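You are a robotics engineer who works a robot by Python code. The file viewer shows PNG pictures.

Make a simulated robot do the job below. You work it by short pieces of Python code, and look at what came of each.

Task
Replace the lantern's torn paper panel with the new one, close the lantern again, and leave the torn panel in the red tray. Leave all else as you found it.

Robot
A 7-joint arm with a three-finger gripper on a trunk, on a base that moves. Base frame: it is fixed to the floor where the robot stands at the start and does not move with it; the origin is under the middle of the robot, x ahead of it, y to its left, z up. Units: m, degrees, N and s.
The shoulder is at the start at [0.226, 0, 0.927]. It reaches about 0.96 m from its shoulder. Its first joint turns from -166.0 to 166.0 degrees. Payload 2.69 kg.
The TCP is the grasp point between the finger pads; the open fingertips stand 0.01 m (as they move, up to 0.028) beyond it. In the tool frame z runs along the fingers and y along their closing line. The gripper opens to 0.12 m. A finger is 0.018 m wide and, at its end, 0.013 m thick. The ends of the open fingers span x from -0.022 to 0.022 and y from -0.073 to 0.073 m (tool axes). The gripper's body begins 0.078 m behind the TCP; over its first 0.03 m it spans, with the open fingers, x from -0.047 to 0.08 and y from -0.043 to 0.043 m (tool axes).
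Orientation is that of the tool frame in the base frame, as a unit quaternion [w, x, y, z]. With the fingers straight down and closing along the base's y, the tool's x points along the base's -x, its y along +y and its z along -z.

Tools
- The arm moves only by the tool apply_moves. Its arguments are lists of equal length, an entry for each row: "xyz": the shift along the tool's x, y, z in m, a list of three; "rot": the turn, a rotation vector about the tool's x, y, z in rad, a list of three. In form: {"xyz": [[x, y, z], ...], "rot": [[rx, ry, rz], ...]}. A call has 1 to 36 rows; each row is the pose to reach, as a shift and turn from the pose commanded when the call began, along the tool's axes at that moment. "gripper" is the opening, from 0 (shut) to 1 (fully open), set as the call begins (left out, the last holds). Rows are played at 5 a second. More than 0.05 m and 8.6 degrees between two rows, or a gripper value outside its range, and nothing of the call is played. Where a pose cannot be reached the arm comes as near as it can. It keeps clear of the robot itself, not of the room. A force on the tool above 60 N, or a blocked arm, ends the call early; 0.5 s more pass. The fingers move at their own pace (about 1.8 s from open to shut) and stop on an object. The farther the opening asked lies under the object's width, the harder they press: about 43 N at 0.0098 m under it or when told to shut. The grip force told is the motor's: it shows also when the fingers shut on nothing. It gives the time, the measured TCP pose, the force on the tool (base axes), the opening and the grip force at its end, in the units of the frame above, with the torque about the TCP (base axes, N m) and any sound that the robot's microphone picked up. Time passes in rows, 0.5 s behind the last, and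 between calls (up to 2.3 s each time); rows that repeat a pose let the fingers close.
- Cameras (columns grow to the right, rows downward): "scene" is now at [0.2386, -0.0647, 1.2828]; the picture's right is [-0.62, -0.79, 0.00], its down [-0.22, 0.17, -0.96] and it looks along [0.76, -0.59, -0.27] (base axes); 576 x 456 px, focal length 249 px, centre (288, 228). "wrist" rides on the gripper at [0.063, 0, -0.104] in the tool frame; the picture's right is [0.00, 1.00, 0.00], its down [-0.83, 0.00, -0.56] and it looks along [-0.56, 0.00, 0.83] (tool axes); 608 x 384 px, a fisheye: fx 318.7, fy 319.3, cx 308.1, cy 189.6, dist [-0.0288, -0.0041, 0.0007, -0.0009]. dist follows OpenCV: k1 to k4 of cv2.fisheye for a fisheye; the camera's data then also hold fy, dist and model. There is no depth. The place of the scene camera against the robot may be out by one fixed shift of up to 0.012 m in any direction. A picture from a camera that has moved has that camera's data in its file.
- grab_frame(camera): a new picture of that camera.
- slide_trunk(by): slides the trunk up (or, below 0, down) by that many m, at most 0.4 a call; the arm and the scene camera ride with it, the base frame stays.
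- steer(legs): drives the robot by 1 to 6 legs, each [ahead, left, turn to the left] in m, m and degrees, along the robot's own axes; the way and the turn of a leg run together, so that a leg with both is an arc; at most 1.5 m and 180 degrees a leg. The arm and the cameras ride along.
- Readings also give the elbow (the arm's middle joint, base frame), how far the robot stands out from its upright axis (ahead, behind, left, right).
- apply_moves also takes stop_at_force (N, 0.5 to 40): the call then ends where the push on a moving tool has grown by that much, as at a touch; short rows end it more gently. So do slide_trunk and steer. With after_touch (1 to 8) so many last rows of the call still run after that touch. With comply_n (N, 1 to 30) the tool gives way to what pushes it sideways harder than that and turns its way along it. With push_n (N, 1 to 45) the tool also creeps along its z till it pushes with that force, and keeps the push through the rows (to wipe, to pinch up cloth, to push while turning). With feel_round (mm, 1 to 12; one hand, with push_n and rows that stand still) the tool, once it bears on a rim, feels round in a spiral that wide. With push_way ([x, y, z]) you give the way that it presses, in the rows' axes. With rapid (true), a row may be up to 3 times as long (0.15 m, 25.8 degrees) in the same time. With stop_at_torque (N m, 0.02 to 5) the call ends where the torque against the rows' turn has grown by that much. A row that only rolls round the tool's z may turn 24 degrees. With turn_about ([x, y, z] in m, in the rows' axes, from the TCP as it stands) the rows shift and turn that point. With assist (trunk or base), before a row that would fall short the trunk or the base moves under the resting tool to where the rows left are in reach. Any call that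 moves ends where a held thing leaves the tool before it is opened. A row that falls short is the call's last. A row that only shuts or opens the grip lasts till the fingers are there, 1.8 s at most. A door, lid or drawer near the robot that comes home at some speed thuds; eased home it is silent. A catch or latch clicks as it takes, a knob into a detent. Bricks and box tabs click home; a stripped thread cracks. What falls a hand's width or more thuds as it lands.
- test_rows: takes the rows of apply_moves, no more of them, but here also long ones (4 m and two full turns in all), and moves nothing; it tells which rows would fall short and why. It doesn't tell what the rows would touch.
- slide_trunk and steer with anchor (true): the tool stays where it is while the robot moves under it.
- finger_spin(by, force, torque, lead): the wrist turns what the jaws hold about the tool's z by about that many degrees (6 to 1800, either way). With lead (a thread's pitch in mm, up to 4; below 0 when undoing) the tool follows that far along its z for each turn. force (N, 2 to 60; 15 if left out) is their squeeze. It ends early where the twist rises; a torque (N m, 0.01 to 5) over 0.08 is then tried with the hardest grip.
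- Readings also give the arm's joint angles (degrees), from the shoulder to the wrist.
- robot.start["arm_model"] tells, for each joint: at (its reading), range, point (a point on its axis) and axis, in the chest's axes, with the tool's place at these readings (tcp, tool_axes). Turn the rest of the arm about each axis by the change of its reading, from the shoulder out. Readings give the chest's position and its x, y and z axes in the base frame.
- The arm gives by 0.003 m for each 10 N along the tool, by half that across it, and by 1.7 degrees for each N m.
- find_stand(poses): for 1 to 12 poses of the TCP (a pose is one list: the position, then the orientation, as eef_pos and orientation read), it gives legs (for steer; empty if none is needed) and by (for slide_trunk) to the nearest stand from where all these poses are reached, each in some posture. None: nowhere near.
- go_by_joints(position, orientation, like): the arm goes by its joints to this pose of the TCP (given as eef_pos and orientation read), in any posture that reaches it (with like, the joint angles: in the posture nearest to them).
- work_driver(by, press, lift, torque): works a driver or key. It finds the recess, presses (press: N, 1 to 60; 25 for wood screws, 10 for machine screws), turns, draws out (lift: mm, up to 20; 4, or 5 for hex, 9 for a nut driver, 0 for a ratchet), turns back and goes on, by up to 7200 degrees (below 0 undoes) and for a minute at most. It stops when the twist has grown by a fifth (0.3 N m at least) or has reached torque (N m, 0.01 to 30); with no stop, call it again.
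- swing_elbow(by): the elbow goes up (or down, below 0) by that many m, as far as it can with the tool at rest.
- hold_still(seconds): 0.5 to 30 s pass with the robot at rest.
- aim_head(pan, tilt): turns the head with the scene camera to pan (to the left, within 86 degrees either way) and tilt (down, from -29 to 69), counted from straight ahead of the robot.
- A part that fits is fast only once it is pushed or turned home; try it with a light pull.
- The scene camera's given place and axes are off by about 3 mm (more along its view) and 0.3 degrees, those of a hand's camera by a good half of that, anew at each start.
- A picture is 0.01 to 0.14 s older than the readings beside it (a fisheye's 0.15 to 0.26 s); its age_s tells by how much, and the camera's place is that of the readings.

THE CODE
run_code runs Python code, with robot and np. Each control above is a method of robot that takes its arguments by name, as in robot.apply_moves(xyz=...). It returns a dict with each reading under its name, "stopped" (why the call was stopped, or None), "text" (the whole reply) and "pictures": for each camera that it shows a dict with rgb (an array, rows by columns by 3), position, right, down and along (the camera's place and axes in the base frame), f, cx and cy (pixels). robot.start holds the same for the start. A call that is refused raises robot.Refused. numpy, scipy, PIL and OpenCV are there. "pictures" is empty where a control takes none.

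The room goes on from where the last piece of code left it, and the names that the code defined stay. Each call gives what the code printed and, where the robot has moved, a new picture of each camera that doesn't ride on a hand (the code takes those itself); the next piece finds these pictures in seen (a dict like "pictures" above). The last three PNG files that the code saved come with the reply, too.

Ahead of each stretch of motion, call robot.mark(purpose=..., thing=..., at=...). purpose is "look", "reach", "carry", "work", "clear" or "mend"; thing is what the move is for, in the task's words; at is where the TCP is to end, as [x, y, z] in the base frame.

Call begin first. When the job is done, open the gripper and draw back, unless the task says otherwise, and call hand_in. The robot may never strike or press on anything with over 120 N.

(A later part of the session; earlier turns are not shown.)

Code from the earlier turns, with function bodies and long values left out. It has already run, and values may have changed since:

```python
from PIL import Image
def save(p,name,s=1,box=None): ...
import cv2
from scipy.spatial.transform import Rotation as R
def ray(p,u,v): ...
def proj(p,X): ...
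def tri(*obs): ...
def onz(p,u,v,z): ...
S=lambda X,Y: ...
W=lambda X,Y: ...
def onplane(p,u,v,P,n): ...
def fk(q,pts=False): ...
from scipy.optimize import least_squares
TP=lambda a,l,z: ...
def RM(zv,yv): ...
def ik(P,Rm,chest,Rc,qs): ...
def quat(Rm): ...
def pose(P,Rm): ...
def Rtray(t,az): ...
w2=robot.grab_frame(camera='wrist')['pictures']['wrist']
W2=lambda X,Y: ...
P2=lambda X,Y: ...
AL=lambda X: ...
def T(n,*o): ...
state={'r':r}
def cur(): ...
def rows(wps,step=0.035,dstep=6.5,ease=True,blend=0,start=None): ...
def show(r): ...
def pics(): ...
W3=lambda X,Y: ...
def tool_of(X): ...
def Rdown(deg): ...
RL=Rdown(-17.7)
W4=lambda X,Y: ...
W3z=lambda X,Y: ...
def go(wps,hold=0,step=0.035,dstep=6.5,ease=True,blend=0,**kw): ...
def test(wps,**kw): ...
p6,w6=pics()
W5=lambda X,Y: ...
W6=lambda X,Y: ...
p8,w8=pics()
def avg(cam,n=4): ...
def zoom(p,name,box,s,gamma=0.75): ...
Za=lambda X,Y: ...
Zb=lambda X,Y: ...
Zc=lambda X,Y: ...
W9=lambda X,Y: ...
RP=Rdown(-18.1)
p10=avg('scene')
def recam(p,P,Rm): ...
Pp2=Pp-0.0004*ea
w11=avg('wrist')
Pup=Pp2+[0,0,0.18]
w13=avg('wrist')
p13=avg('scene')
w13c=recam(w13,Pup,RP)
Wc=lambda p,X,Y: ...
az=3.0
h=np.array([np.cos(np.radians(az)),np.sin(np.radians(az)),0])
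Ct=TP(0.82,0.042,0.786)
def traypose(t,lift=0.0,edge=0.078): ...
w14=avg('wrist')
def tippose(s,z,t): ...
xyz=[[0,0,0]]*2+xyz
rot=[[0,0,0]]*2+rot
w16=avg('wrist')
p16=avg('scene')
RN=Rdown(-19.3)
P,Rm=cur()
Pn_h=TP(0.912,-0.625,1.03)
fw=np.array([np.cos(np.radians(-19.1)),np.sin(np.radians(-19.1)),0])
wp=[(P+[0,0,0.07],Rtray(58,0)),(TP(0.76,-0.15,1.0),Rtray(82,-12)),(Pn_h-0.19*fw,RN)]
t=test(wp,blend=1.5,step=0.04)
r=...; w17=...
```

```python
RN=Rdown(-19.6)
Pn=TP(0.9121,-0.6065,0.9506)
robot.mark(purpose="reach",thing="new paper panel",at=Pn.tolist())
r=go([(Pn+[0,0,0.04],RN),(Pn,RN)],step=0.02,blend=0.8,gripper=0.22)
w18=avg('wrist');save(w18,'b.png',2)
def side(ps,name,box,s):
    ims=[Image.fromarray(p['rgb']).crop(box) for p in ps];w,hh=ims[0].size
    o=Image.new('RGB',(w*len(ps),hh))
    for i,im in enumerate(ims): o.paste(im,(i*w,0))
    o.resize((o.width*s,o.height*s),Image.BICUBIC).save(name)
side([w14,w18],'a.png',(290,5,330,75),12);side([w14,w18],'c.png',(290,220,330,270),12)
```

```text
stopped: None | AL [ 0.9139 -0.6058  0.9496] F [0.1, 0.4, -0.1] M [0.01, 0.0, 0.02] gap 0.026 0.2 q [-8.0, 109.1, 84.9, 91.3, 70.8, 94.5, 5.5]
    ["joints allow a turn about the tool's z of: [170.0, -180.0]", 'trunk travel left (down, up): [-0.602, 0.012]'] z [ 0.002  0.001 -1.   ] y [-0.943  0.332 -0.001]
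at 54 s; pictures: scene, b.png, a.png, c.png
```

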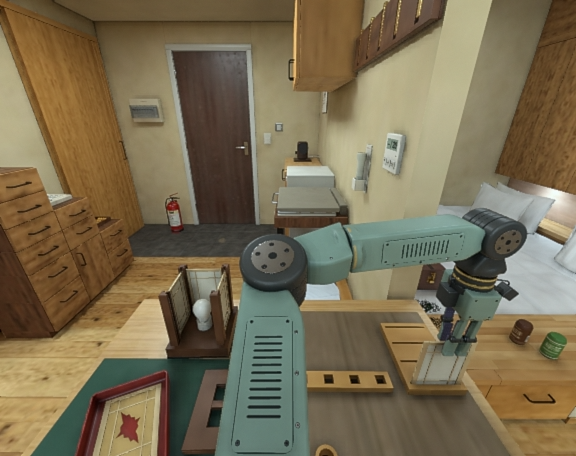

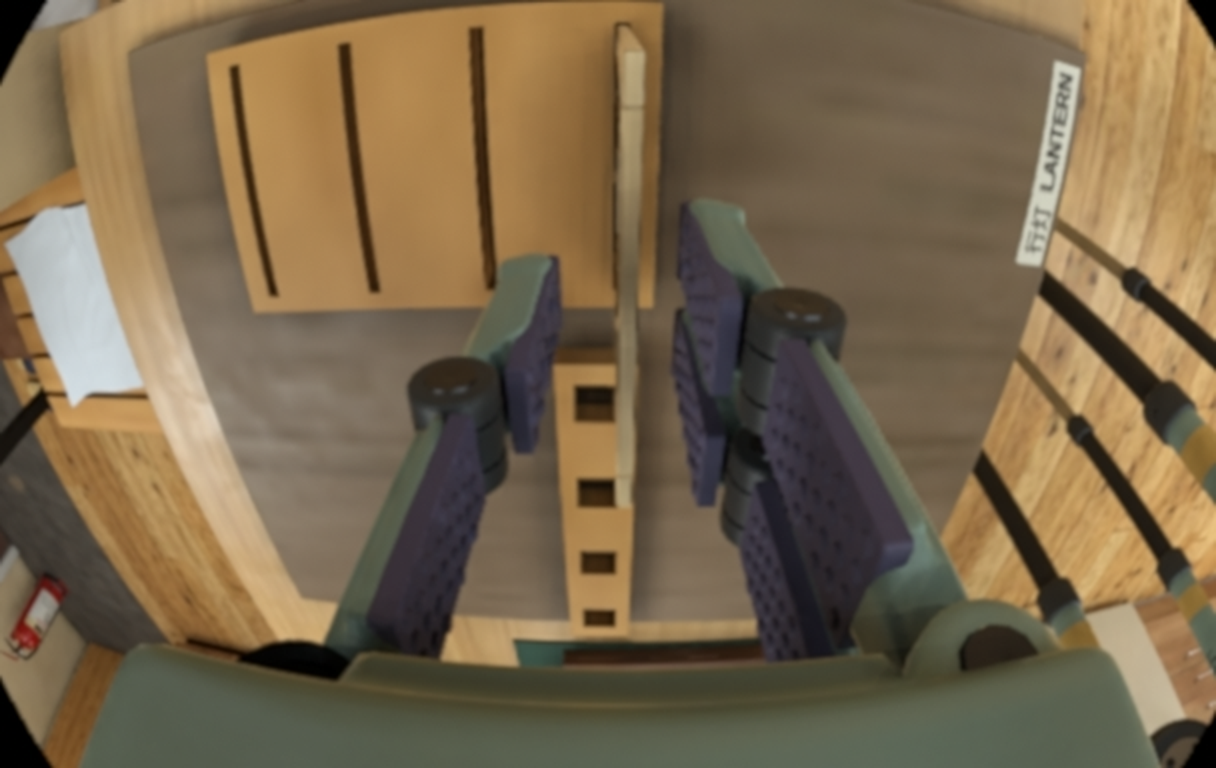

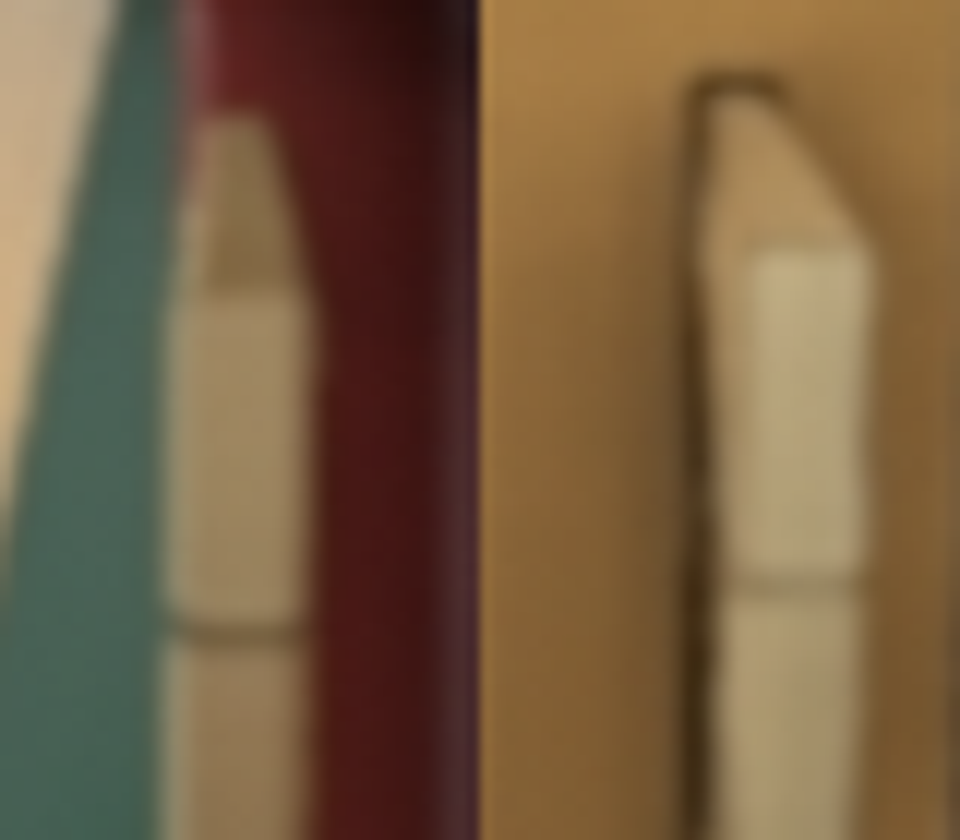

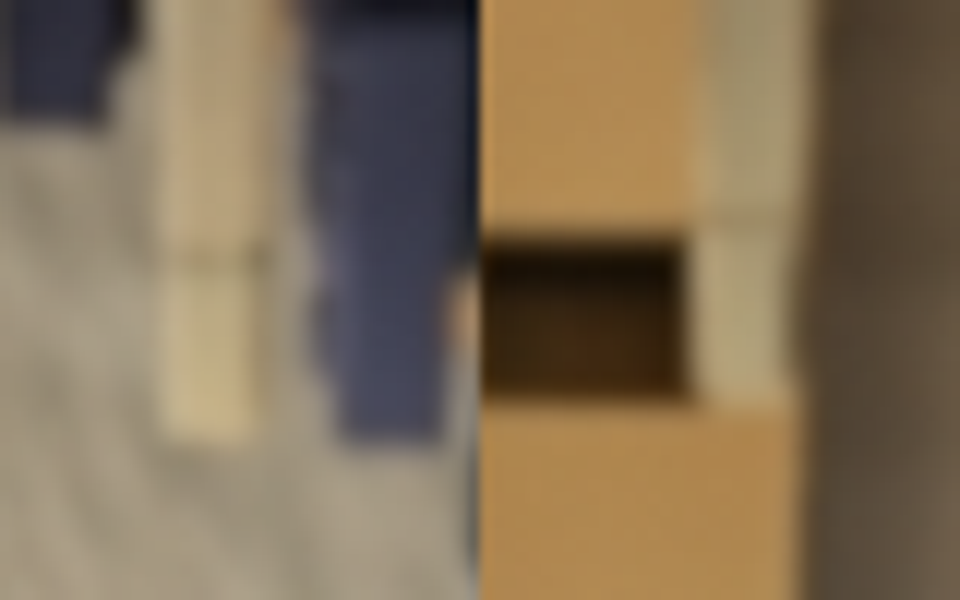

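```python
Pn2=Pn+RN@np.array([0.0016,0.0023,0.001])
r=go([(Pn2,RN)],hold=4,gripper=0.0)
w19=avg('wrist')
side([w14,w19],'a.png',(290,5,330,75),12);side([w14,w19],'c.png',(290,220,330,270),12)
robot.mark(purpose="carry",thing="new paper panel",at=(Pp2+[0,0,0.175]).tolist())
if abs(r['finger_gap']-0.004)<0.002:
    r=go([(Pn2+[0,0,0.035],RN)],step=0.01,stop_at_force=6)
    w20=avg('wrist');p20=avg('scene');save(w20,'b.png',2)
    side([w14,w19,w20],'a.png',(290,5,330,75),10);side([w14,w19,w20],'c.png',(290,220,330,270),10)
```

```text
stopped: None | AL [ 0.9096 -0.6088  0.9479] F [-0.2, 0.1, 0.6] M [-0.01, -0.01, -0.04] gap 0.004 22.0 q [-7.7, 109.1, 85.0, 91.4, 70.8, 94.3, 5.2]
    ['mean force: [-0.17, -0.11, 0.38]', "joints allow a turn about the tool's z of: [170.0, -180.0]", 'trunk travel left (down, up): [-0.602, 0.012]'] z [ 0.002  0.001 -1.   ] y [-0.943  0.332 -0.001]
stopped: None | AL [ 0.9118 -0.6072  0.9856] F [-0.3, 0.6, 0.5] M [-0.03, 0.01, 0.03] gap 0.004 40.6 q [-7.2, 111.5, 82.8, 88.4, 68.5, 97.3, 6.4]
    ["joints allow a turn about the tool's z of: [170.0, -180.0]", 'trunk travel left (down, up): [-0.602, 0.012]'] z [ 0.     0.003 -1.   ] y [-0.943  0.332  0.   ]
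at 57 s; pictures: scene, b.png, a.png, c.png
```

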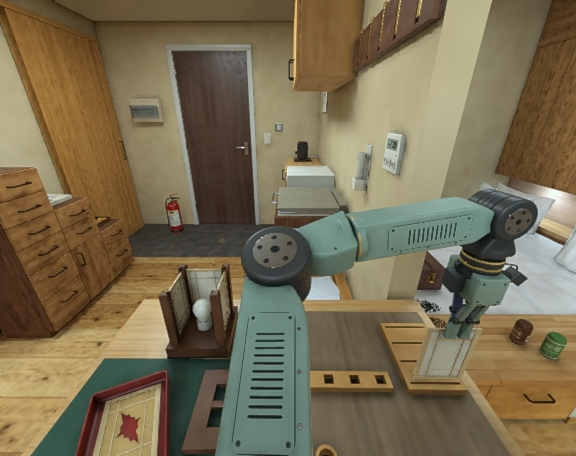

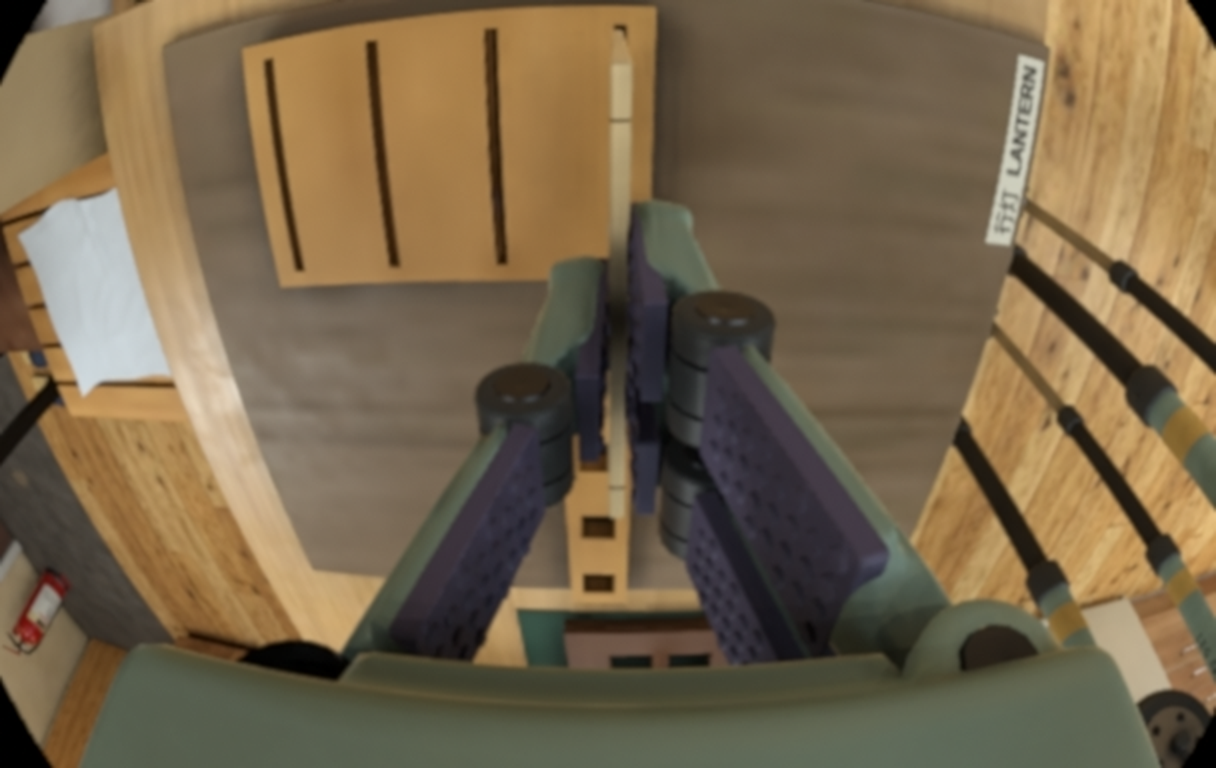

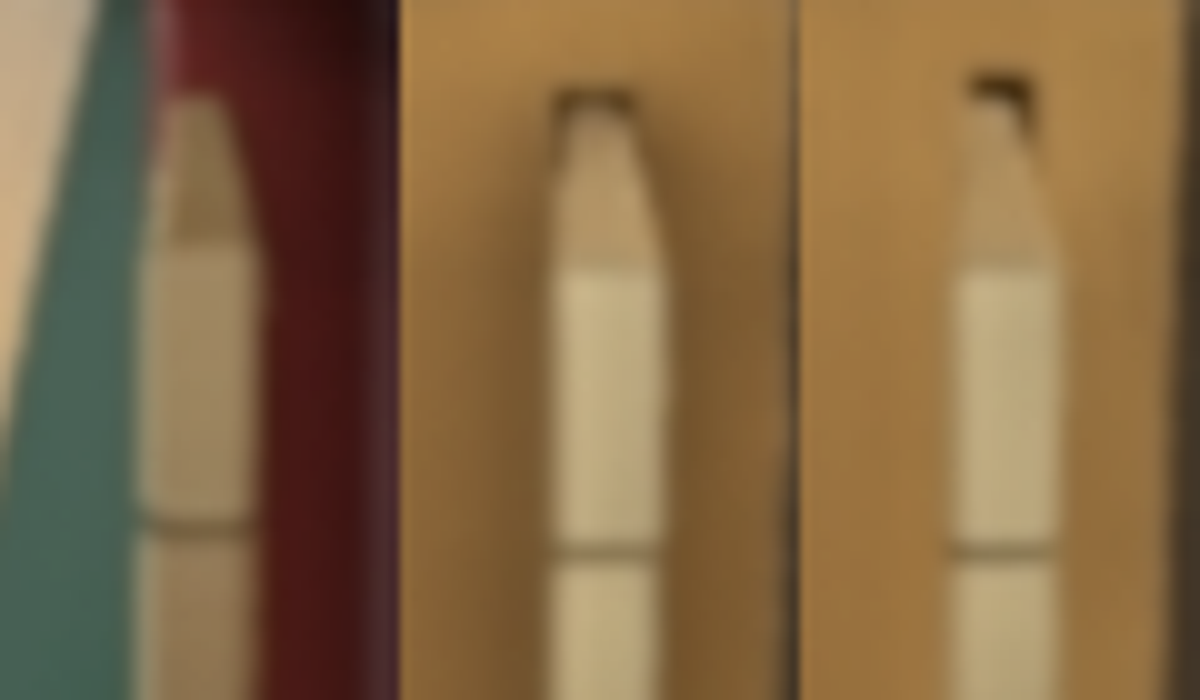

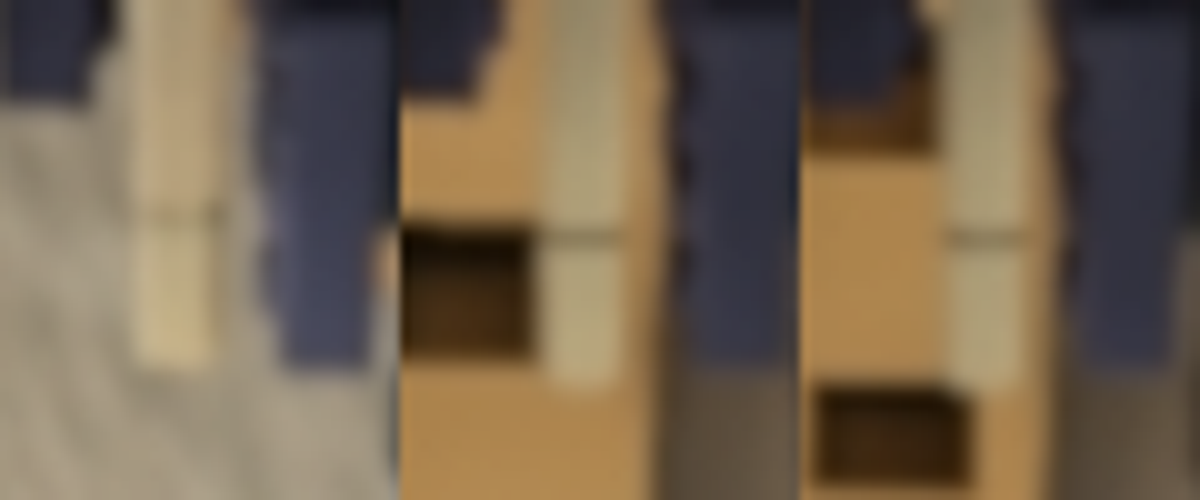

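```python
Pin=Pup+RP[:,0]*0.0008
wp=[(TP(0.918,-0.58,1.06),RN),(TP(0.965,-0.26,1.157),RP),(Pin,RP)]
t=test(wp,blend=1.5)
if 'every row' in t['text']:
    r=go(wp,blend=1.5,hold=1)
    w21=avg('wrist');p21=avg('scene');save(w21,'b.png',2)
    side([w13,w21],'a.png',(280,0,340,50),10);side([p13,p21],'c.png',(150,220,240,330),6)
```

```text
21 every row is in reach
stopped: None | AL [ 1.0191 -0.0363  1.1558] F [0.4, 0.0, -0.4] M [-0.02, 0.04, 0.03] gap 0.004 40.2 q [-56.8, 122.4, 79.6, 55.0, 67.0, 115.8, 82.3]
    ["joints allow a turn about the tool's z of: [90.0, -250.0]", 'trunk travel left (down, up): [-0.602, 0.012]'] z [-0.003 -0.002 -1.   ] y [-0.951  0.309  0.002]
at 61 s; pictures: scene, b.png, a.png, c.png
```

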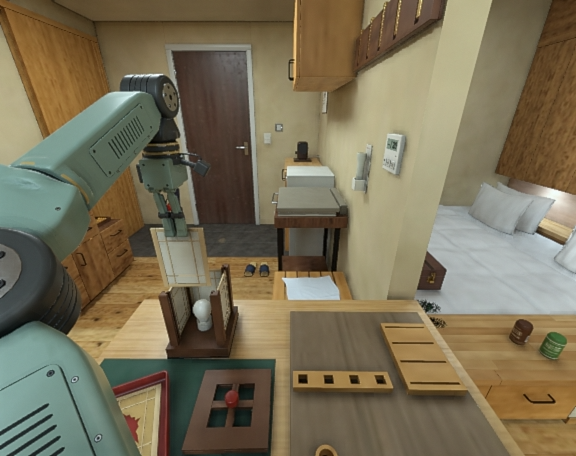

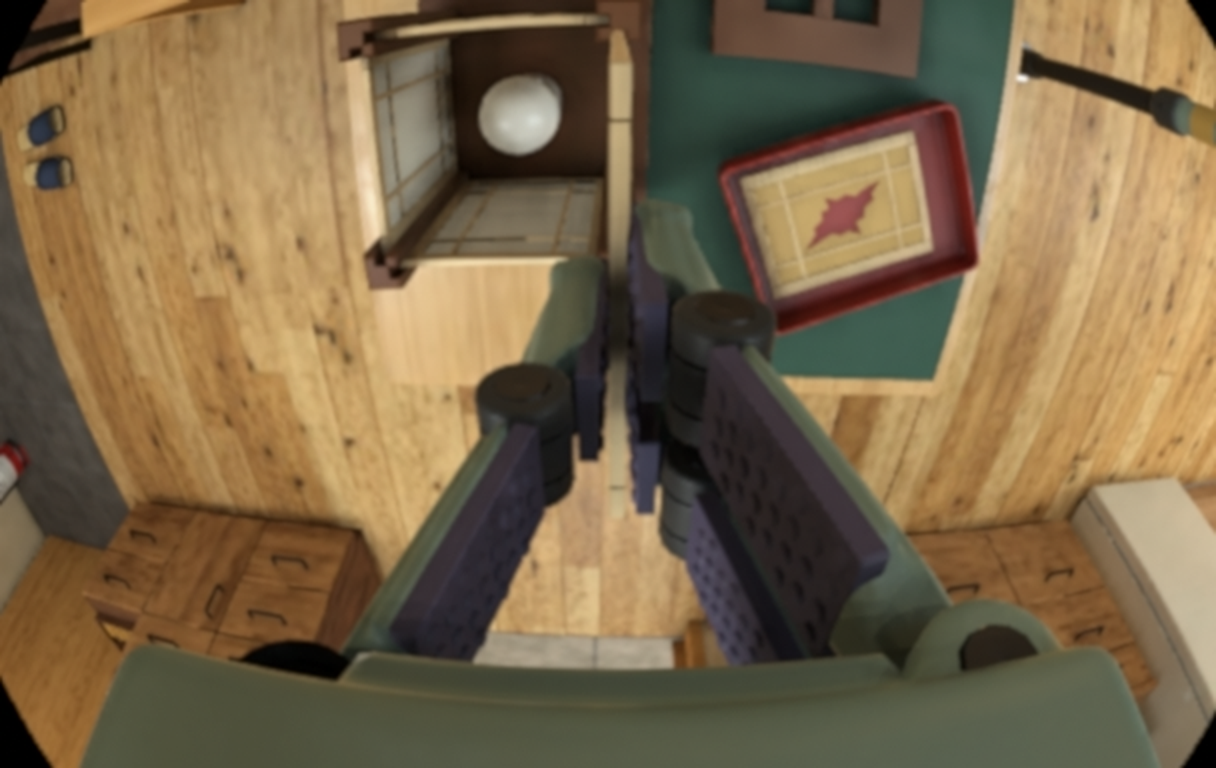

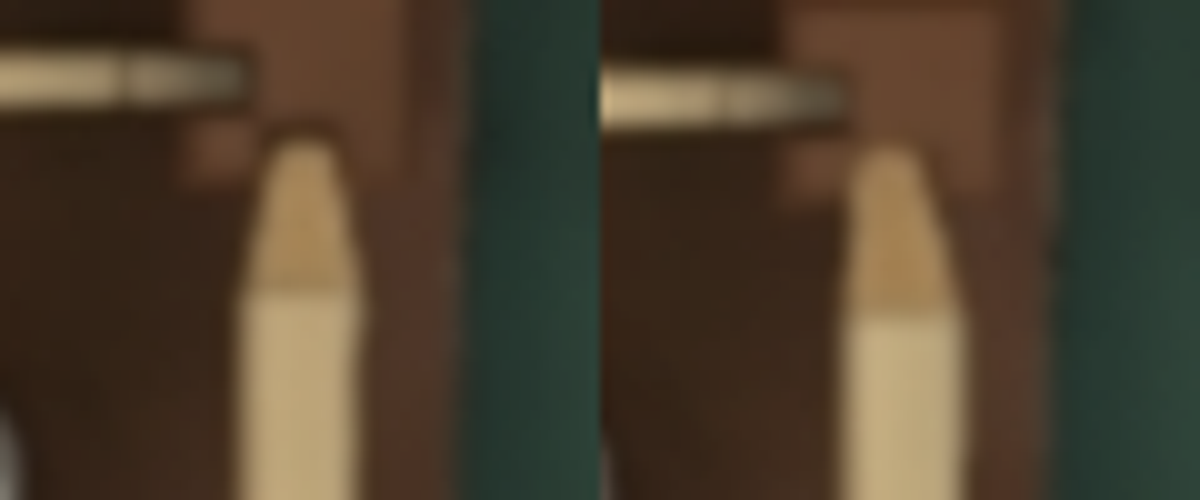

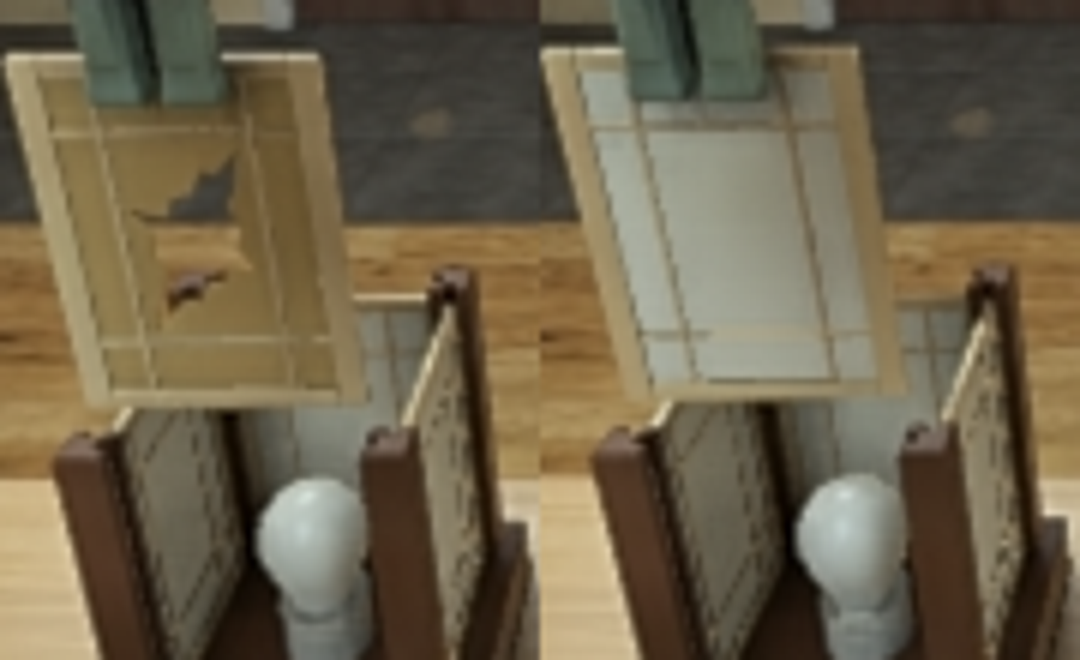

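```python
def match(pa,pb,u,v,hw=9,srch=6):
    ga=cv2.cvtColor(pa['rgb'],cv2.COLOR_RGB2GRAY).astype(np.float32)**0.6;gb=cv2.cvtColor(pb['rgb'],cv2.COLOR_RGB2GRAY).astype(np.float32)**0.6
    u=int(u);v=int(v);k=8
    up=lambda a:cv2.resize(a,None,fx=k,fy=k,interpolation=cv2.INTER_CUBIC)
    v0=max(v-hw,0);s0=max(v0-srch,0);u0=u-hw
    t=up(ga[v0:v+hw+1,u0:u+hw+1]);s=up(gb[s0:v+hw+srch+1,u0-srch:u+hw+srch+1])
    res=cv2.matchTemplate(s,t,cv2.TM_CCOEFF_NORMED);_,m,_,loc=cv2.minMaxLoc(res)
    return loc[0]/k-srch,loc[1]/k-(v0-s0),m
feats=[(178,19,0.977,9),(193,134,0.977,9),(289,9,0.964,5),(260,56,0.89,22),(359,24,0.805,8),(459,35,0.805,8),(469,187,0.783,9),(478,51,0.81,6),(488,131,0.81,6),(22,63,0,12),(25,87,0,12),(166,170,0,12),(545,270,0.,14),(115,131,0,12),(392,6,0.805,5)]
obs=[]
for u,v,z,hw in feats:
    du,dv,m=match(w13,w21,u,v,hw);print(u,v,round(du,2),round(dv,2),round(m,3))
    if m>0.9: obs.append((onz(w13c,u,v,z),u,v,du,dv))
def solve(obs,pc,P0,R0_):
    def f(x):
        q=recam(pc,P0+R0_@x[:3],R0_@R.from_rotvec(x[3:]).as_matrix())
        return np.concatenate([proj(q,X)-proj(pc,X)-[du,dv] for X,u,v,du,dv in obs])
    s=least_squares(f,np.zeros(6),loss='soft_l1',f_scale=0.3,x_scale=0.001);return s.x,np.abs(s.fun).round(2)
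x,res=solve(obs,w13c,Pup,RP);print('shift mm',(x[:3]*1000).round(2),'rot deg',np.degrees(x[3:]).round(2),res)
```

```text
178 19 -0.12 1.62 0.993
193 134 -0.38 1.25 0.993
289 9 0.0 2.0 0.997
260 56 -0.75 1.38 0.997
359 24 -1.12 2.12 0.995
459 35 -1.38 2.0 0.993
469 187 -1.88 1.0 0.999
478 51 -1.5 1.88 0.99
488 131 -2.0 1.38 0.999
22 63 -1.12 0.12 0.995
25 87 -1.25 0.12 0.997
166 170 -1.62 0.62 0.998
545 270 -1.75 0.62 0.984
115 131 -1.5 0.5 0.997
392 6 1.25 2.0 0.999
shift mm [ 1.67 -0.35 -0.88] rot deg [-0.26  0.13 -0.25] [0.22 0.05 0.01 0.08 0.23 0.09 0.16 0.21 0.14 0.37 0.01 0.15 0.01 0.16
 0.01 0.07 0.2  0.07 0.07 0.05 0.04 0.   0.03 0.   0.17 0.12 0.03 0.01
 2.27 0.14]
at 61 s; pictures: none, as the robot has not moved
```

```python
RI=RP@R.from_rotvec(np.radians([-0.35,-0.13,0.25])).as_matrix()
PI=Pin+RP@np.array([-0.0009,0.0002,0.0])
r=go([(PI+[0,0,-0.012],RI)],step=0.006,ease=False)
w22=avg('wrist');p22=avg('scene')
side([w13,w21,w22],'a.png',(290,0,330,40),10);side([p13,p22],'c.png',(155,270,230,315),8)
obs=[]
for u,v,z,hw in feats[:-1]:
    X=onz(w13c,u,v,z);pr=proj(recam(w13,Pup+[0,0,-0.012],RP),X)-[u,v]
    du,dv,m=match(w13,w22,u,v,hw,srch=10) if 22<u<590 else (0,0,0)
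    if m>0.9: obs.append((X,u,v,du,dv))
x,res=solve(obs,w13c,Pup,RP);print('shift mm',(x[:3]*1000).round(2),'rot deg',np.degrees(x[3:]).round(2),res)
```

```text
stopped: None | AL [ 1.0183 -0.0363  1.1445] F [0.5, 0.1, 0.0] M [0.05, -0.01, -0.03] gap 0.004 40.6 q [-58.2, 121.4, 79.3, 57.8, 66.9, 114.5, 81.5]
    ["joints allow a turn about the tool's z of: [90.0, -250.0]", 'trunk travel left (down, up): [-0.602, 0.012]'] z [-0.004  0.002 -1.   ] y [-0.949  0.316  0.004]
shift mm [-0.8   0.24 10.38] rot deg [-0.15  0.   -0.25] [0.01 0.09 0.14 0.05 5.   0.18 0.15 0.16 0.08 0.12 0.2  0.11 0.05 0.18
 0.08 0.05 0.04 0.04 0.06 0.03 0.12 0.01 0.03 0.12 0.11 0.04]
at 62 s; pictures: scene, a.png, c.png
```

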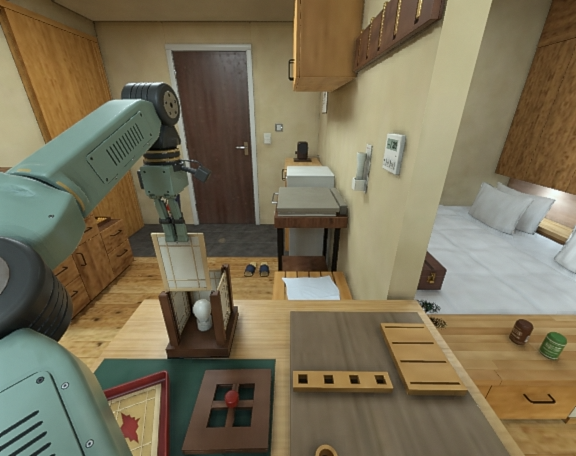

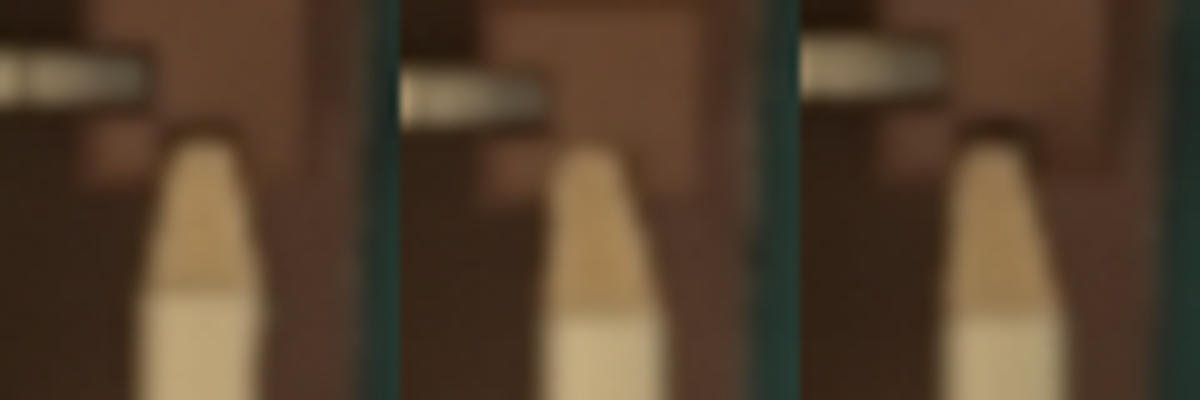

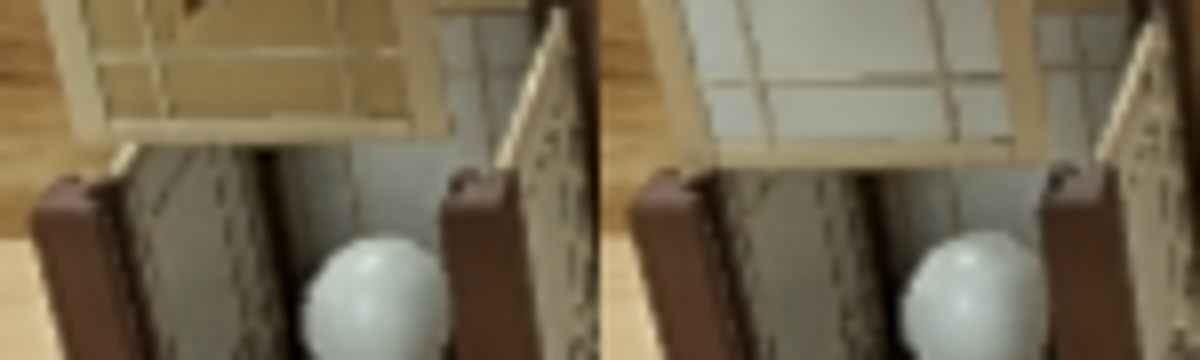

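```python
PI=PI+RP@np.array([0.0009,0.0002,0.0])
robot.mark(purpose="work",thing="new paper panel into the lantern's grooves",at=(PI+[0,0,-0.18]).tolist())
r=go([(PI+[0,0,-0.014],RI),(PI+[0,0,-0.042],RI)],step=0.003,ease=False,stop_at_force=2.5)
w23=avg('wrist');p23=avg('scene');save(w23,'b.png',2)
side([w22,w23],'a.png',(280,0,340,50),10);zoom(p23,'c.png',(145,225,245,365),7)
```

```text
stopped: None | AL [ 1.0204 -0.0367  1.1141] F [-0.1, 0.5, 0.1] M [-0.04, 0.03, 0.0] gap 0.004 40.8 q [-60.7, 119.1, 79.2, 63.6, 67.0, 111.5, 79.1]
    ["joints allow a turn about the tool's z of: [90.0, -250.0]", 'trunk travel left (down, up): [-0.602, 0.012]'] z [-0.004  0.002 -1.   ] y [-0.949  0.316  0.004]
at 65 s; pictures: scene, b.png, a.png, c.png
```

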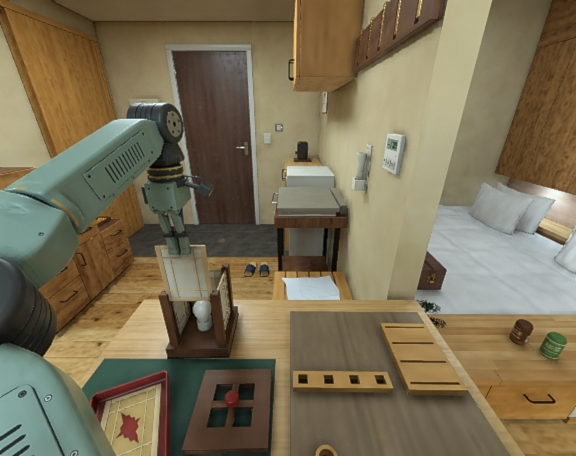

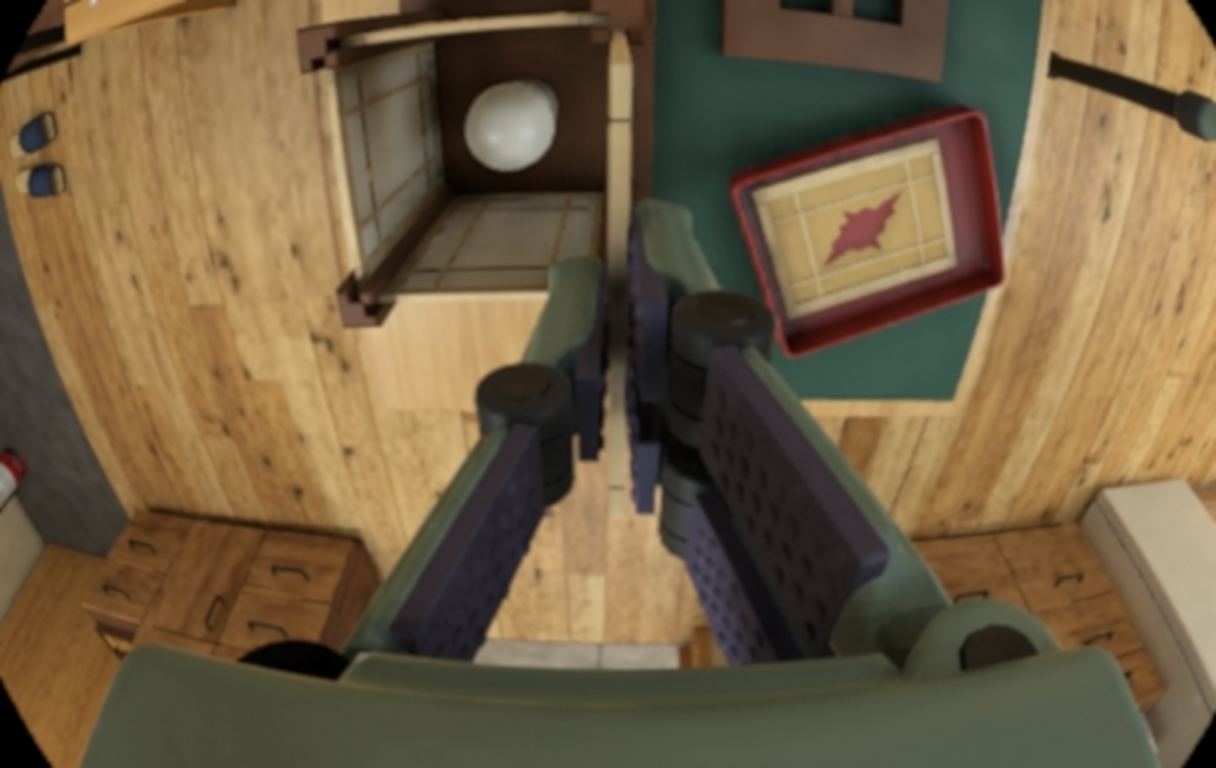

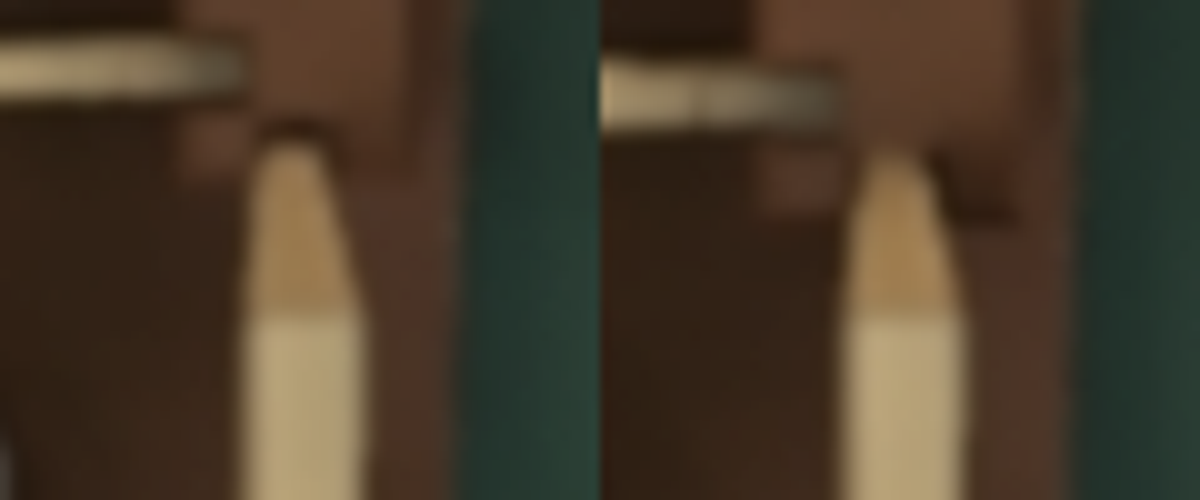

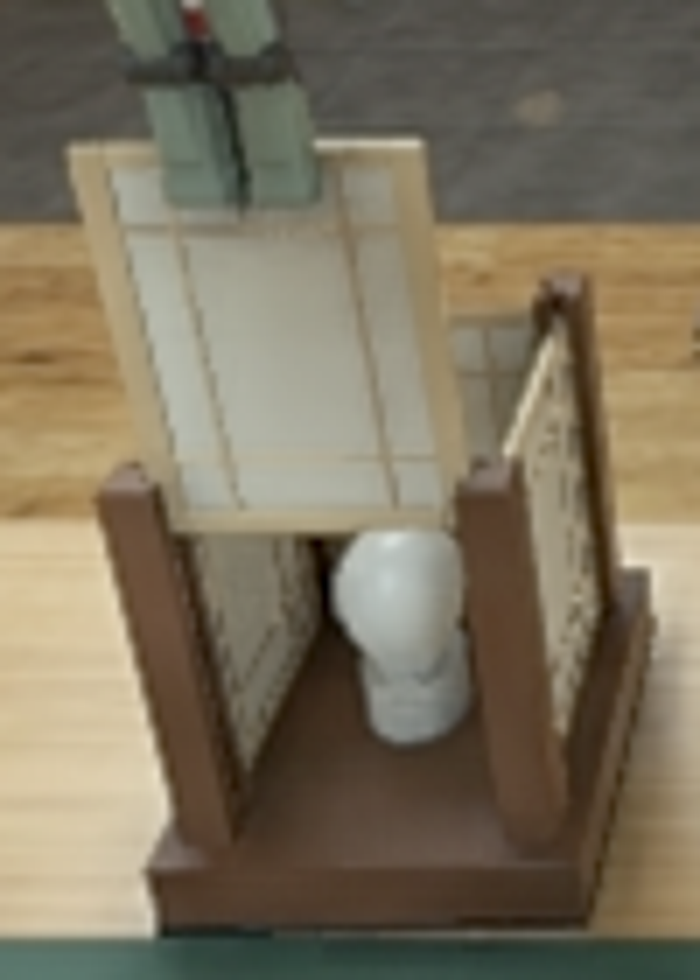

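```python
PI=PI+RP@np.array([-0.0004,0,0.0])
r=go([(PI+[0,0,-0.186],RI)],step=0.005,ease=False,stop_at_force=4)
w24=avg('wrist');p24=avg('scene');save(w24,'b.png',2)
side([w11,w24],'a.png',(270,0,350,70),7);side([p10,p24],'c.png',(155,255,245,365),6)
```

```text
stopped: stopped in row 29: the force on the tool changed by as much as was asked; the commanded pose now lies on the row's line, as far along as the tool got | AL [ 1.0176 -0.0374  0.9759] F [-0.2, -1.1, 0.7] M [0.07, 0.02, 0.04] gap 0.004 40.9 q [-67.2, 109.8, 84.4, 81.6, 71.0, 98.3, 72.6]
    ["joints allow a turn about the tool's z of: [100.0, -250.0]", 'trunk travel left (down, up): [-0.602, 0.012]', "stopped in row 29: the force on the tool changed by as much as was asked; the commanded pose now lies on the row's line, as far along as the tool got"] z [-0.004  0.002 -1.   ] y [-0.949  0.316  0.004]
at 72 s; pictures: scene, b.png, a.png, c.png
```

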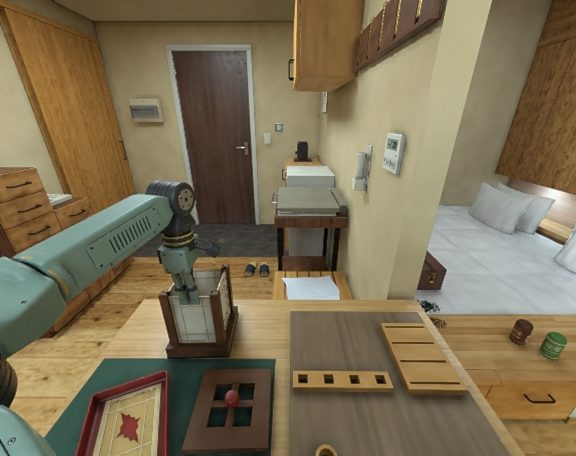

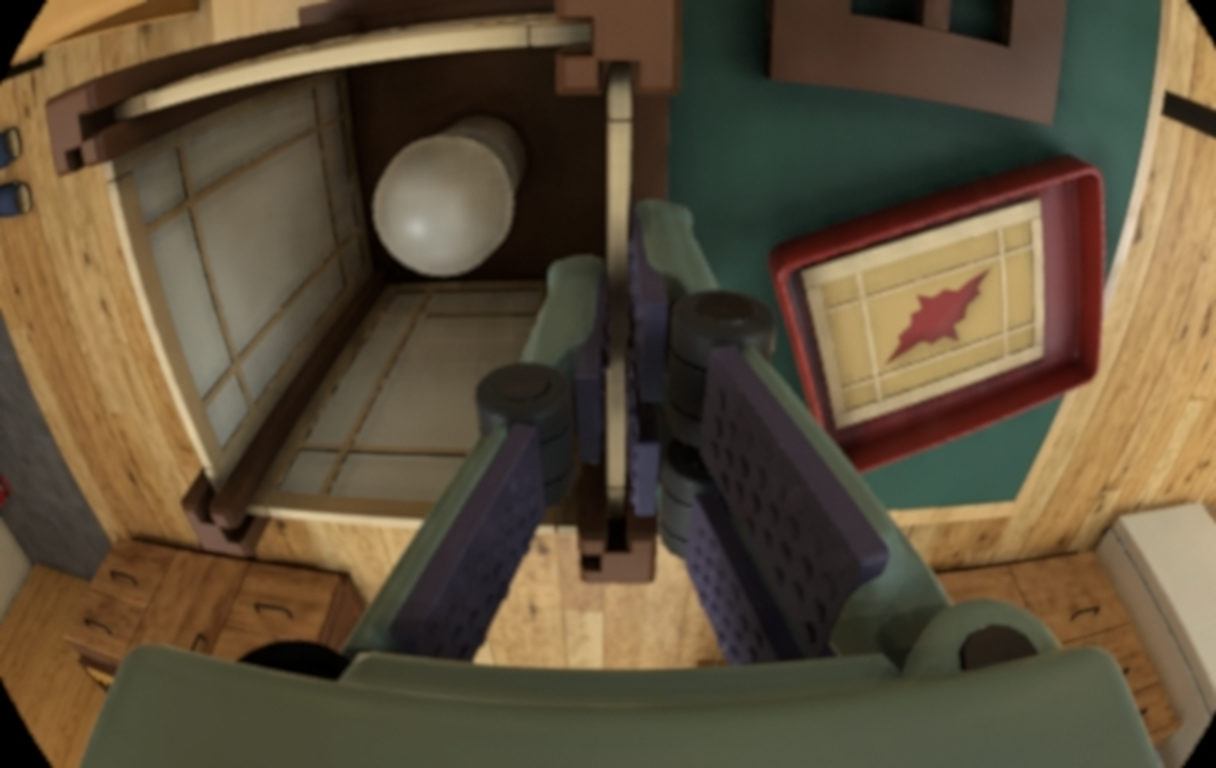

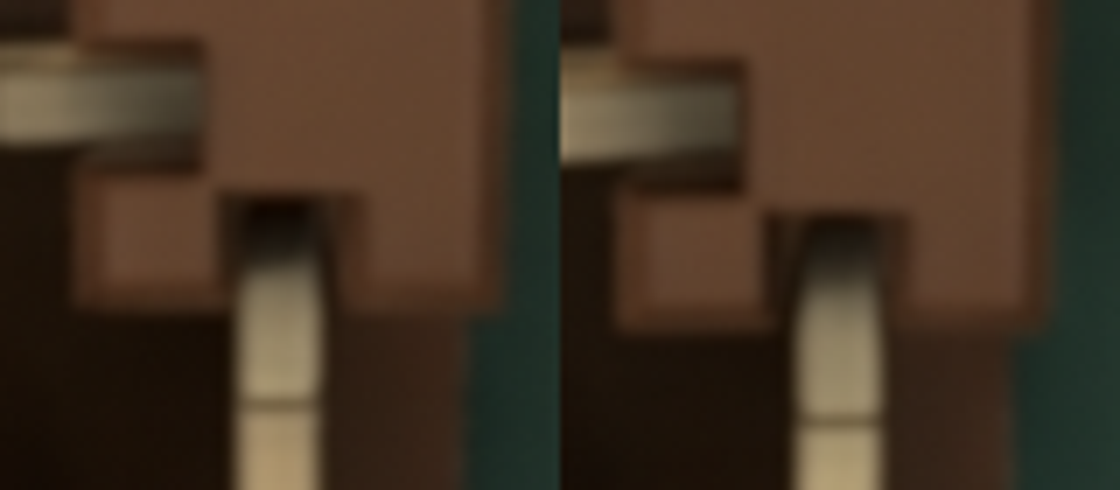

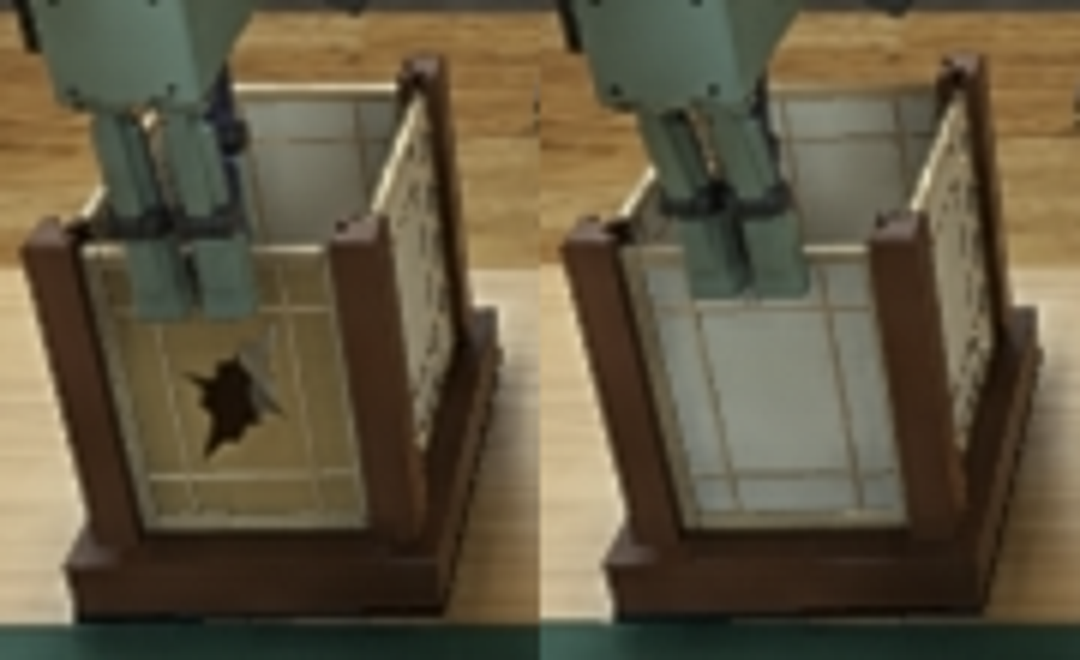

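```python
Ps=np.array([PI[0],PI[1],0.9762]);state['cmd']=(Ps,RI)
robot.mark(purpose="clear",thing="new paper panel",at=(Ps+[0,0,0.06]).tolist())
r=go([(Ps,RI)],hold=1,gripper=0.3)
Pg=TP(0.872,-0.155,0.8374)
robot.mark(purpose="reach",thing="lantern cap knob",at=Pg.tolist())
wp=[(Ps+[0,0,0.075],RL),(TP(0.90,-0.135,1.03),RL),(Pg+[0,0,0.10],RL),(Pg+[0,0,0.035],RL)]
r=go(wp,blend=0.9,step=0.03,gripper=0.42)
w25=avg('wrist');p25=avg('scene');save(w25,'b.png',2)
for z in (0.831,0.833):
    print(proj(recam(w25,Pg+[0,0,0.035],RL),TP(0.872,-0.155,z))*2)
```

```text
stopped: None | AL [ 1.0176 -0.0374  0.9759] F [-1.0, 0.9, 0.0] M [0.0, 0.0, 0.01] gap 0.0359 0.0 q [-67.2, 109.8, 84.4, 81.6, 71.0, 98.3, 72.6]
    ['mean force: [0.08, 0.29, 0.12]', "joints allow a turn about the tool's z of: [100.0, -250.0]", 'trunk travel left (down, up): [-0.602, 0.012]'] z [-0.004  0.002 -1.   ] y [-0.949  0.316  0.004]
stopped: None | AL [ 0.8713 -0.1563  0.874 ] F [0.1, -0.8, -0.3] M [-0.01, 0.01, -0.03] gap 0.0499 0.0 q [-81.2, 103.8, 82.9, 125.6, 74.5, 87.8, 43.8]
    ["joints allow a turn about the tool's z of: [130.0, -80.0]", 'trunk travel left (down, up): [-0.602, 0.012]'] z [-0.001  0.002 -1.   ] y [-0.952  0.306  0.002]
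[617.81632215 263.15017073]
[617.83482817 266.38303065]
at 76 s; pictures: scene, b.png
```

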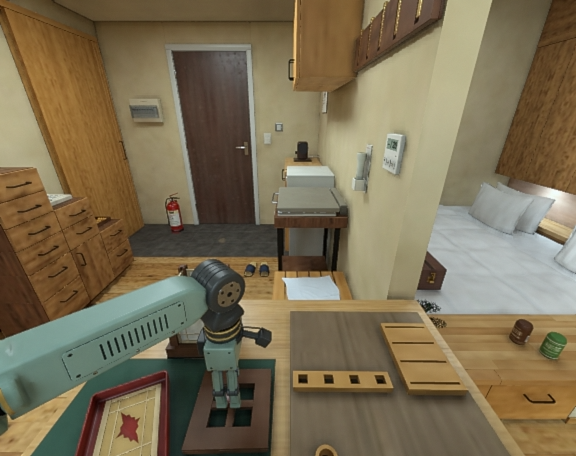

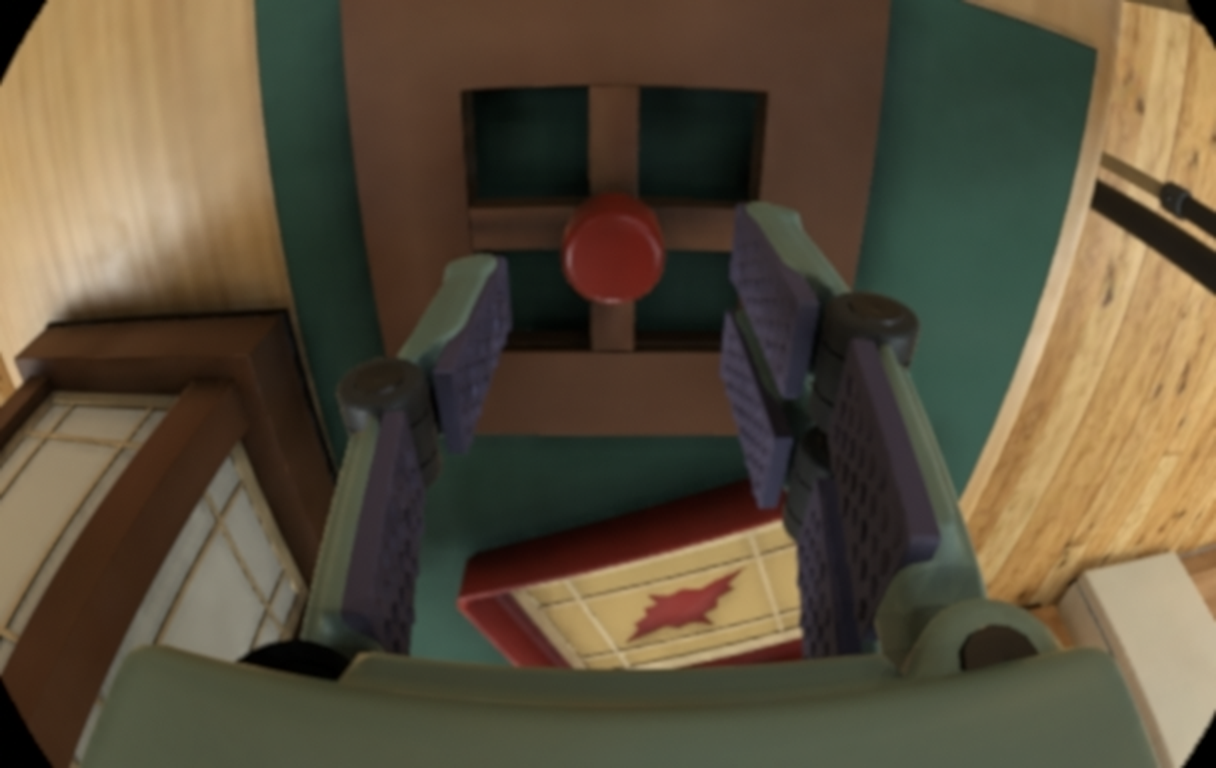

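```python
Pg2=Pg+RL@np.array([0.0005,-0.001,0])
r=go([(Pg2,RL)],step=0.015)
w26=avg('wrist');save(w26,'b.png',2)
cf=[(217,56,.987),(405,59,.987),(297,53,.987),(327,53,.987),(297,210,.987),(321,210,.987),(223,127,.987),(310,178,1.012)]
for u,v,z in cf: print(u,v,np.round(match(w6,w26,u,v,7,8),2),np.round(match(w6,w8,u,v,7,8),2))
```

```text
stopped: None | AL [ 0.8726 -0.1565  0.8377] F [0.3, -0.9, -0.6] M [0.01, -0.04, -0.02] gap 0.0499 0.1 q [-80.6, 101.6, 87.7, 126.6, 79.2, 85.1, 43.0]
    ["joints allow a turn about the tool's z of: [130.0, -140.0]", 'trunk travel left (down, up): [-0.602, 0.012]'] z [-0.004  0.002 -1.   ] y [-0.952  0.306  0.004]
217 56 [0.88 1.62 0.85] [-0.5  -1.88  0.83]
405 59 [-3.5  -0.38  0.71] [-2.25 -2.75  0.71]
297 53 [4.   0.38 0.54] [ 3.75 -2.75  0.66]
327 53 [-6.25  3.62  0.34] [-6.75 -2.12  0.41]
297 210 [ 0.25 -0.5   0.99] [-0.25 -2.    0.99]
321 210 [ 0.38 -1.38  0.99] [ 0.12 -2.75  0.99]
223 127 [0.38 0.88 0.84] [-0.5  -2.12  0.84]
310 178 [-2.38  0.38  0.88] [-2.88 -1.62  0.86]
at 77 s; pictures: scene, b.png
```

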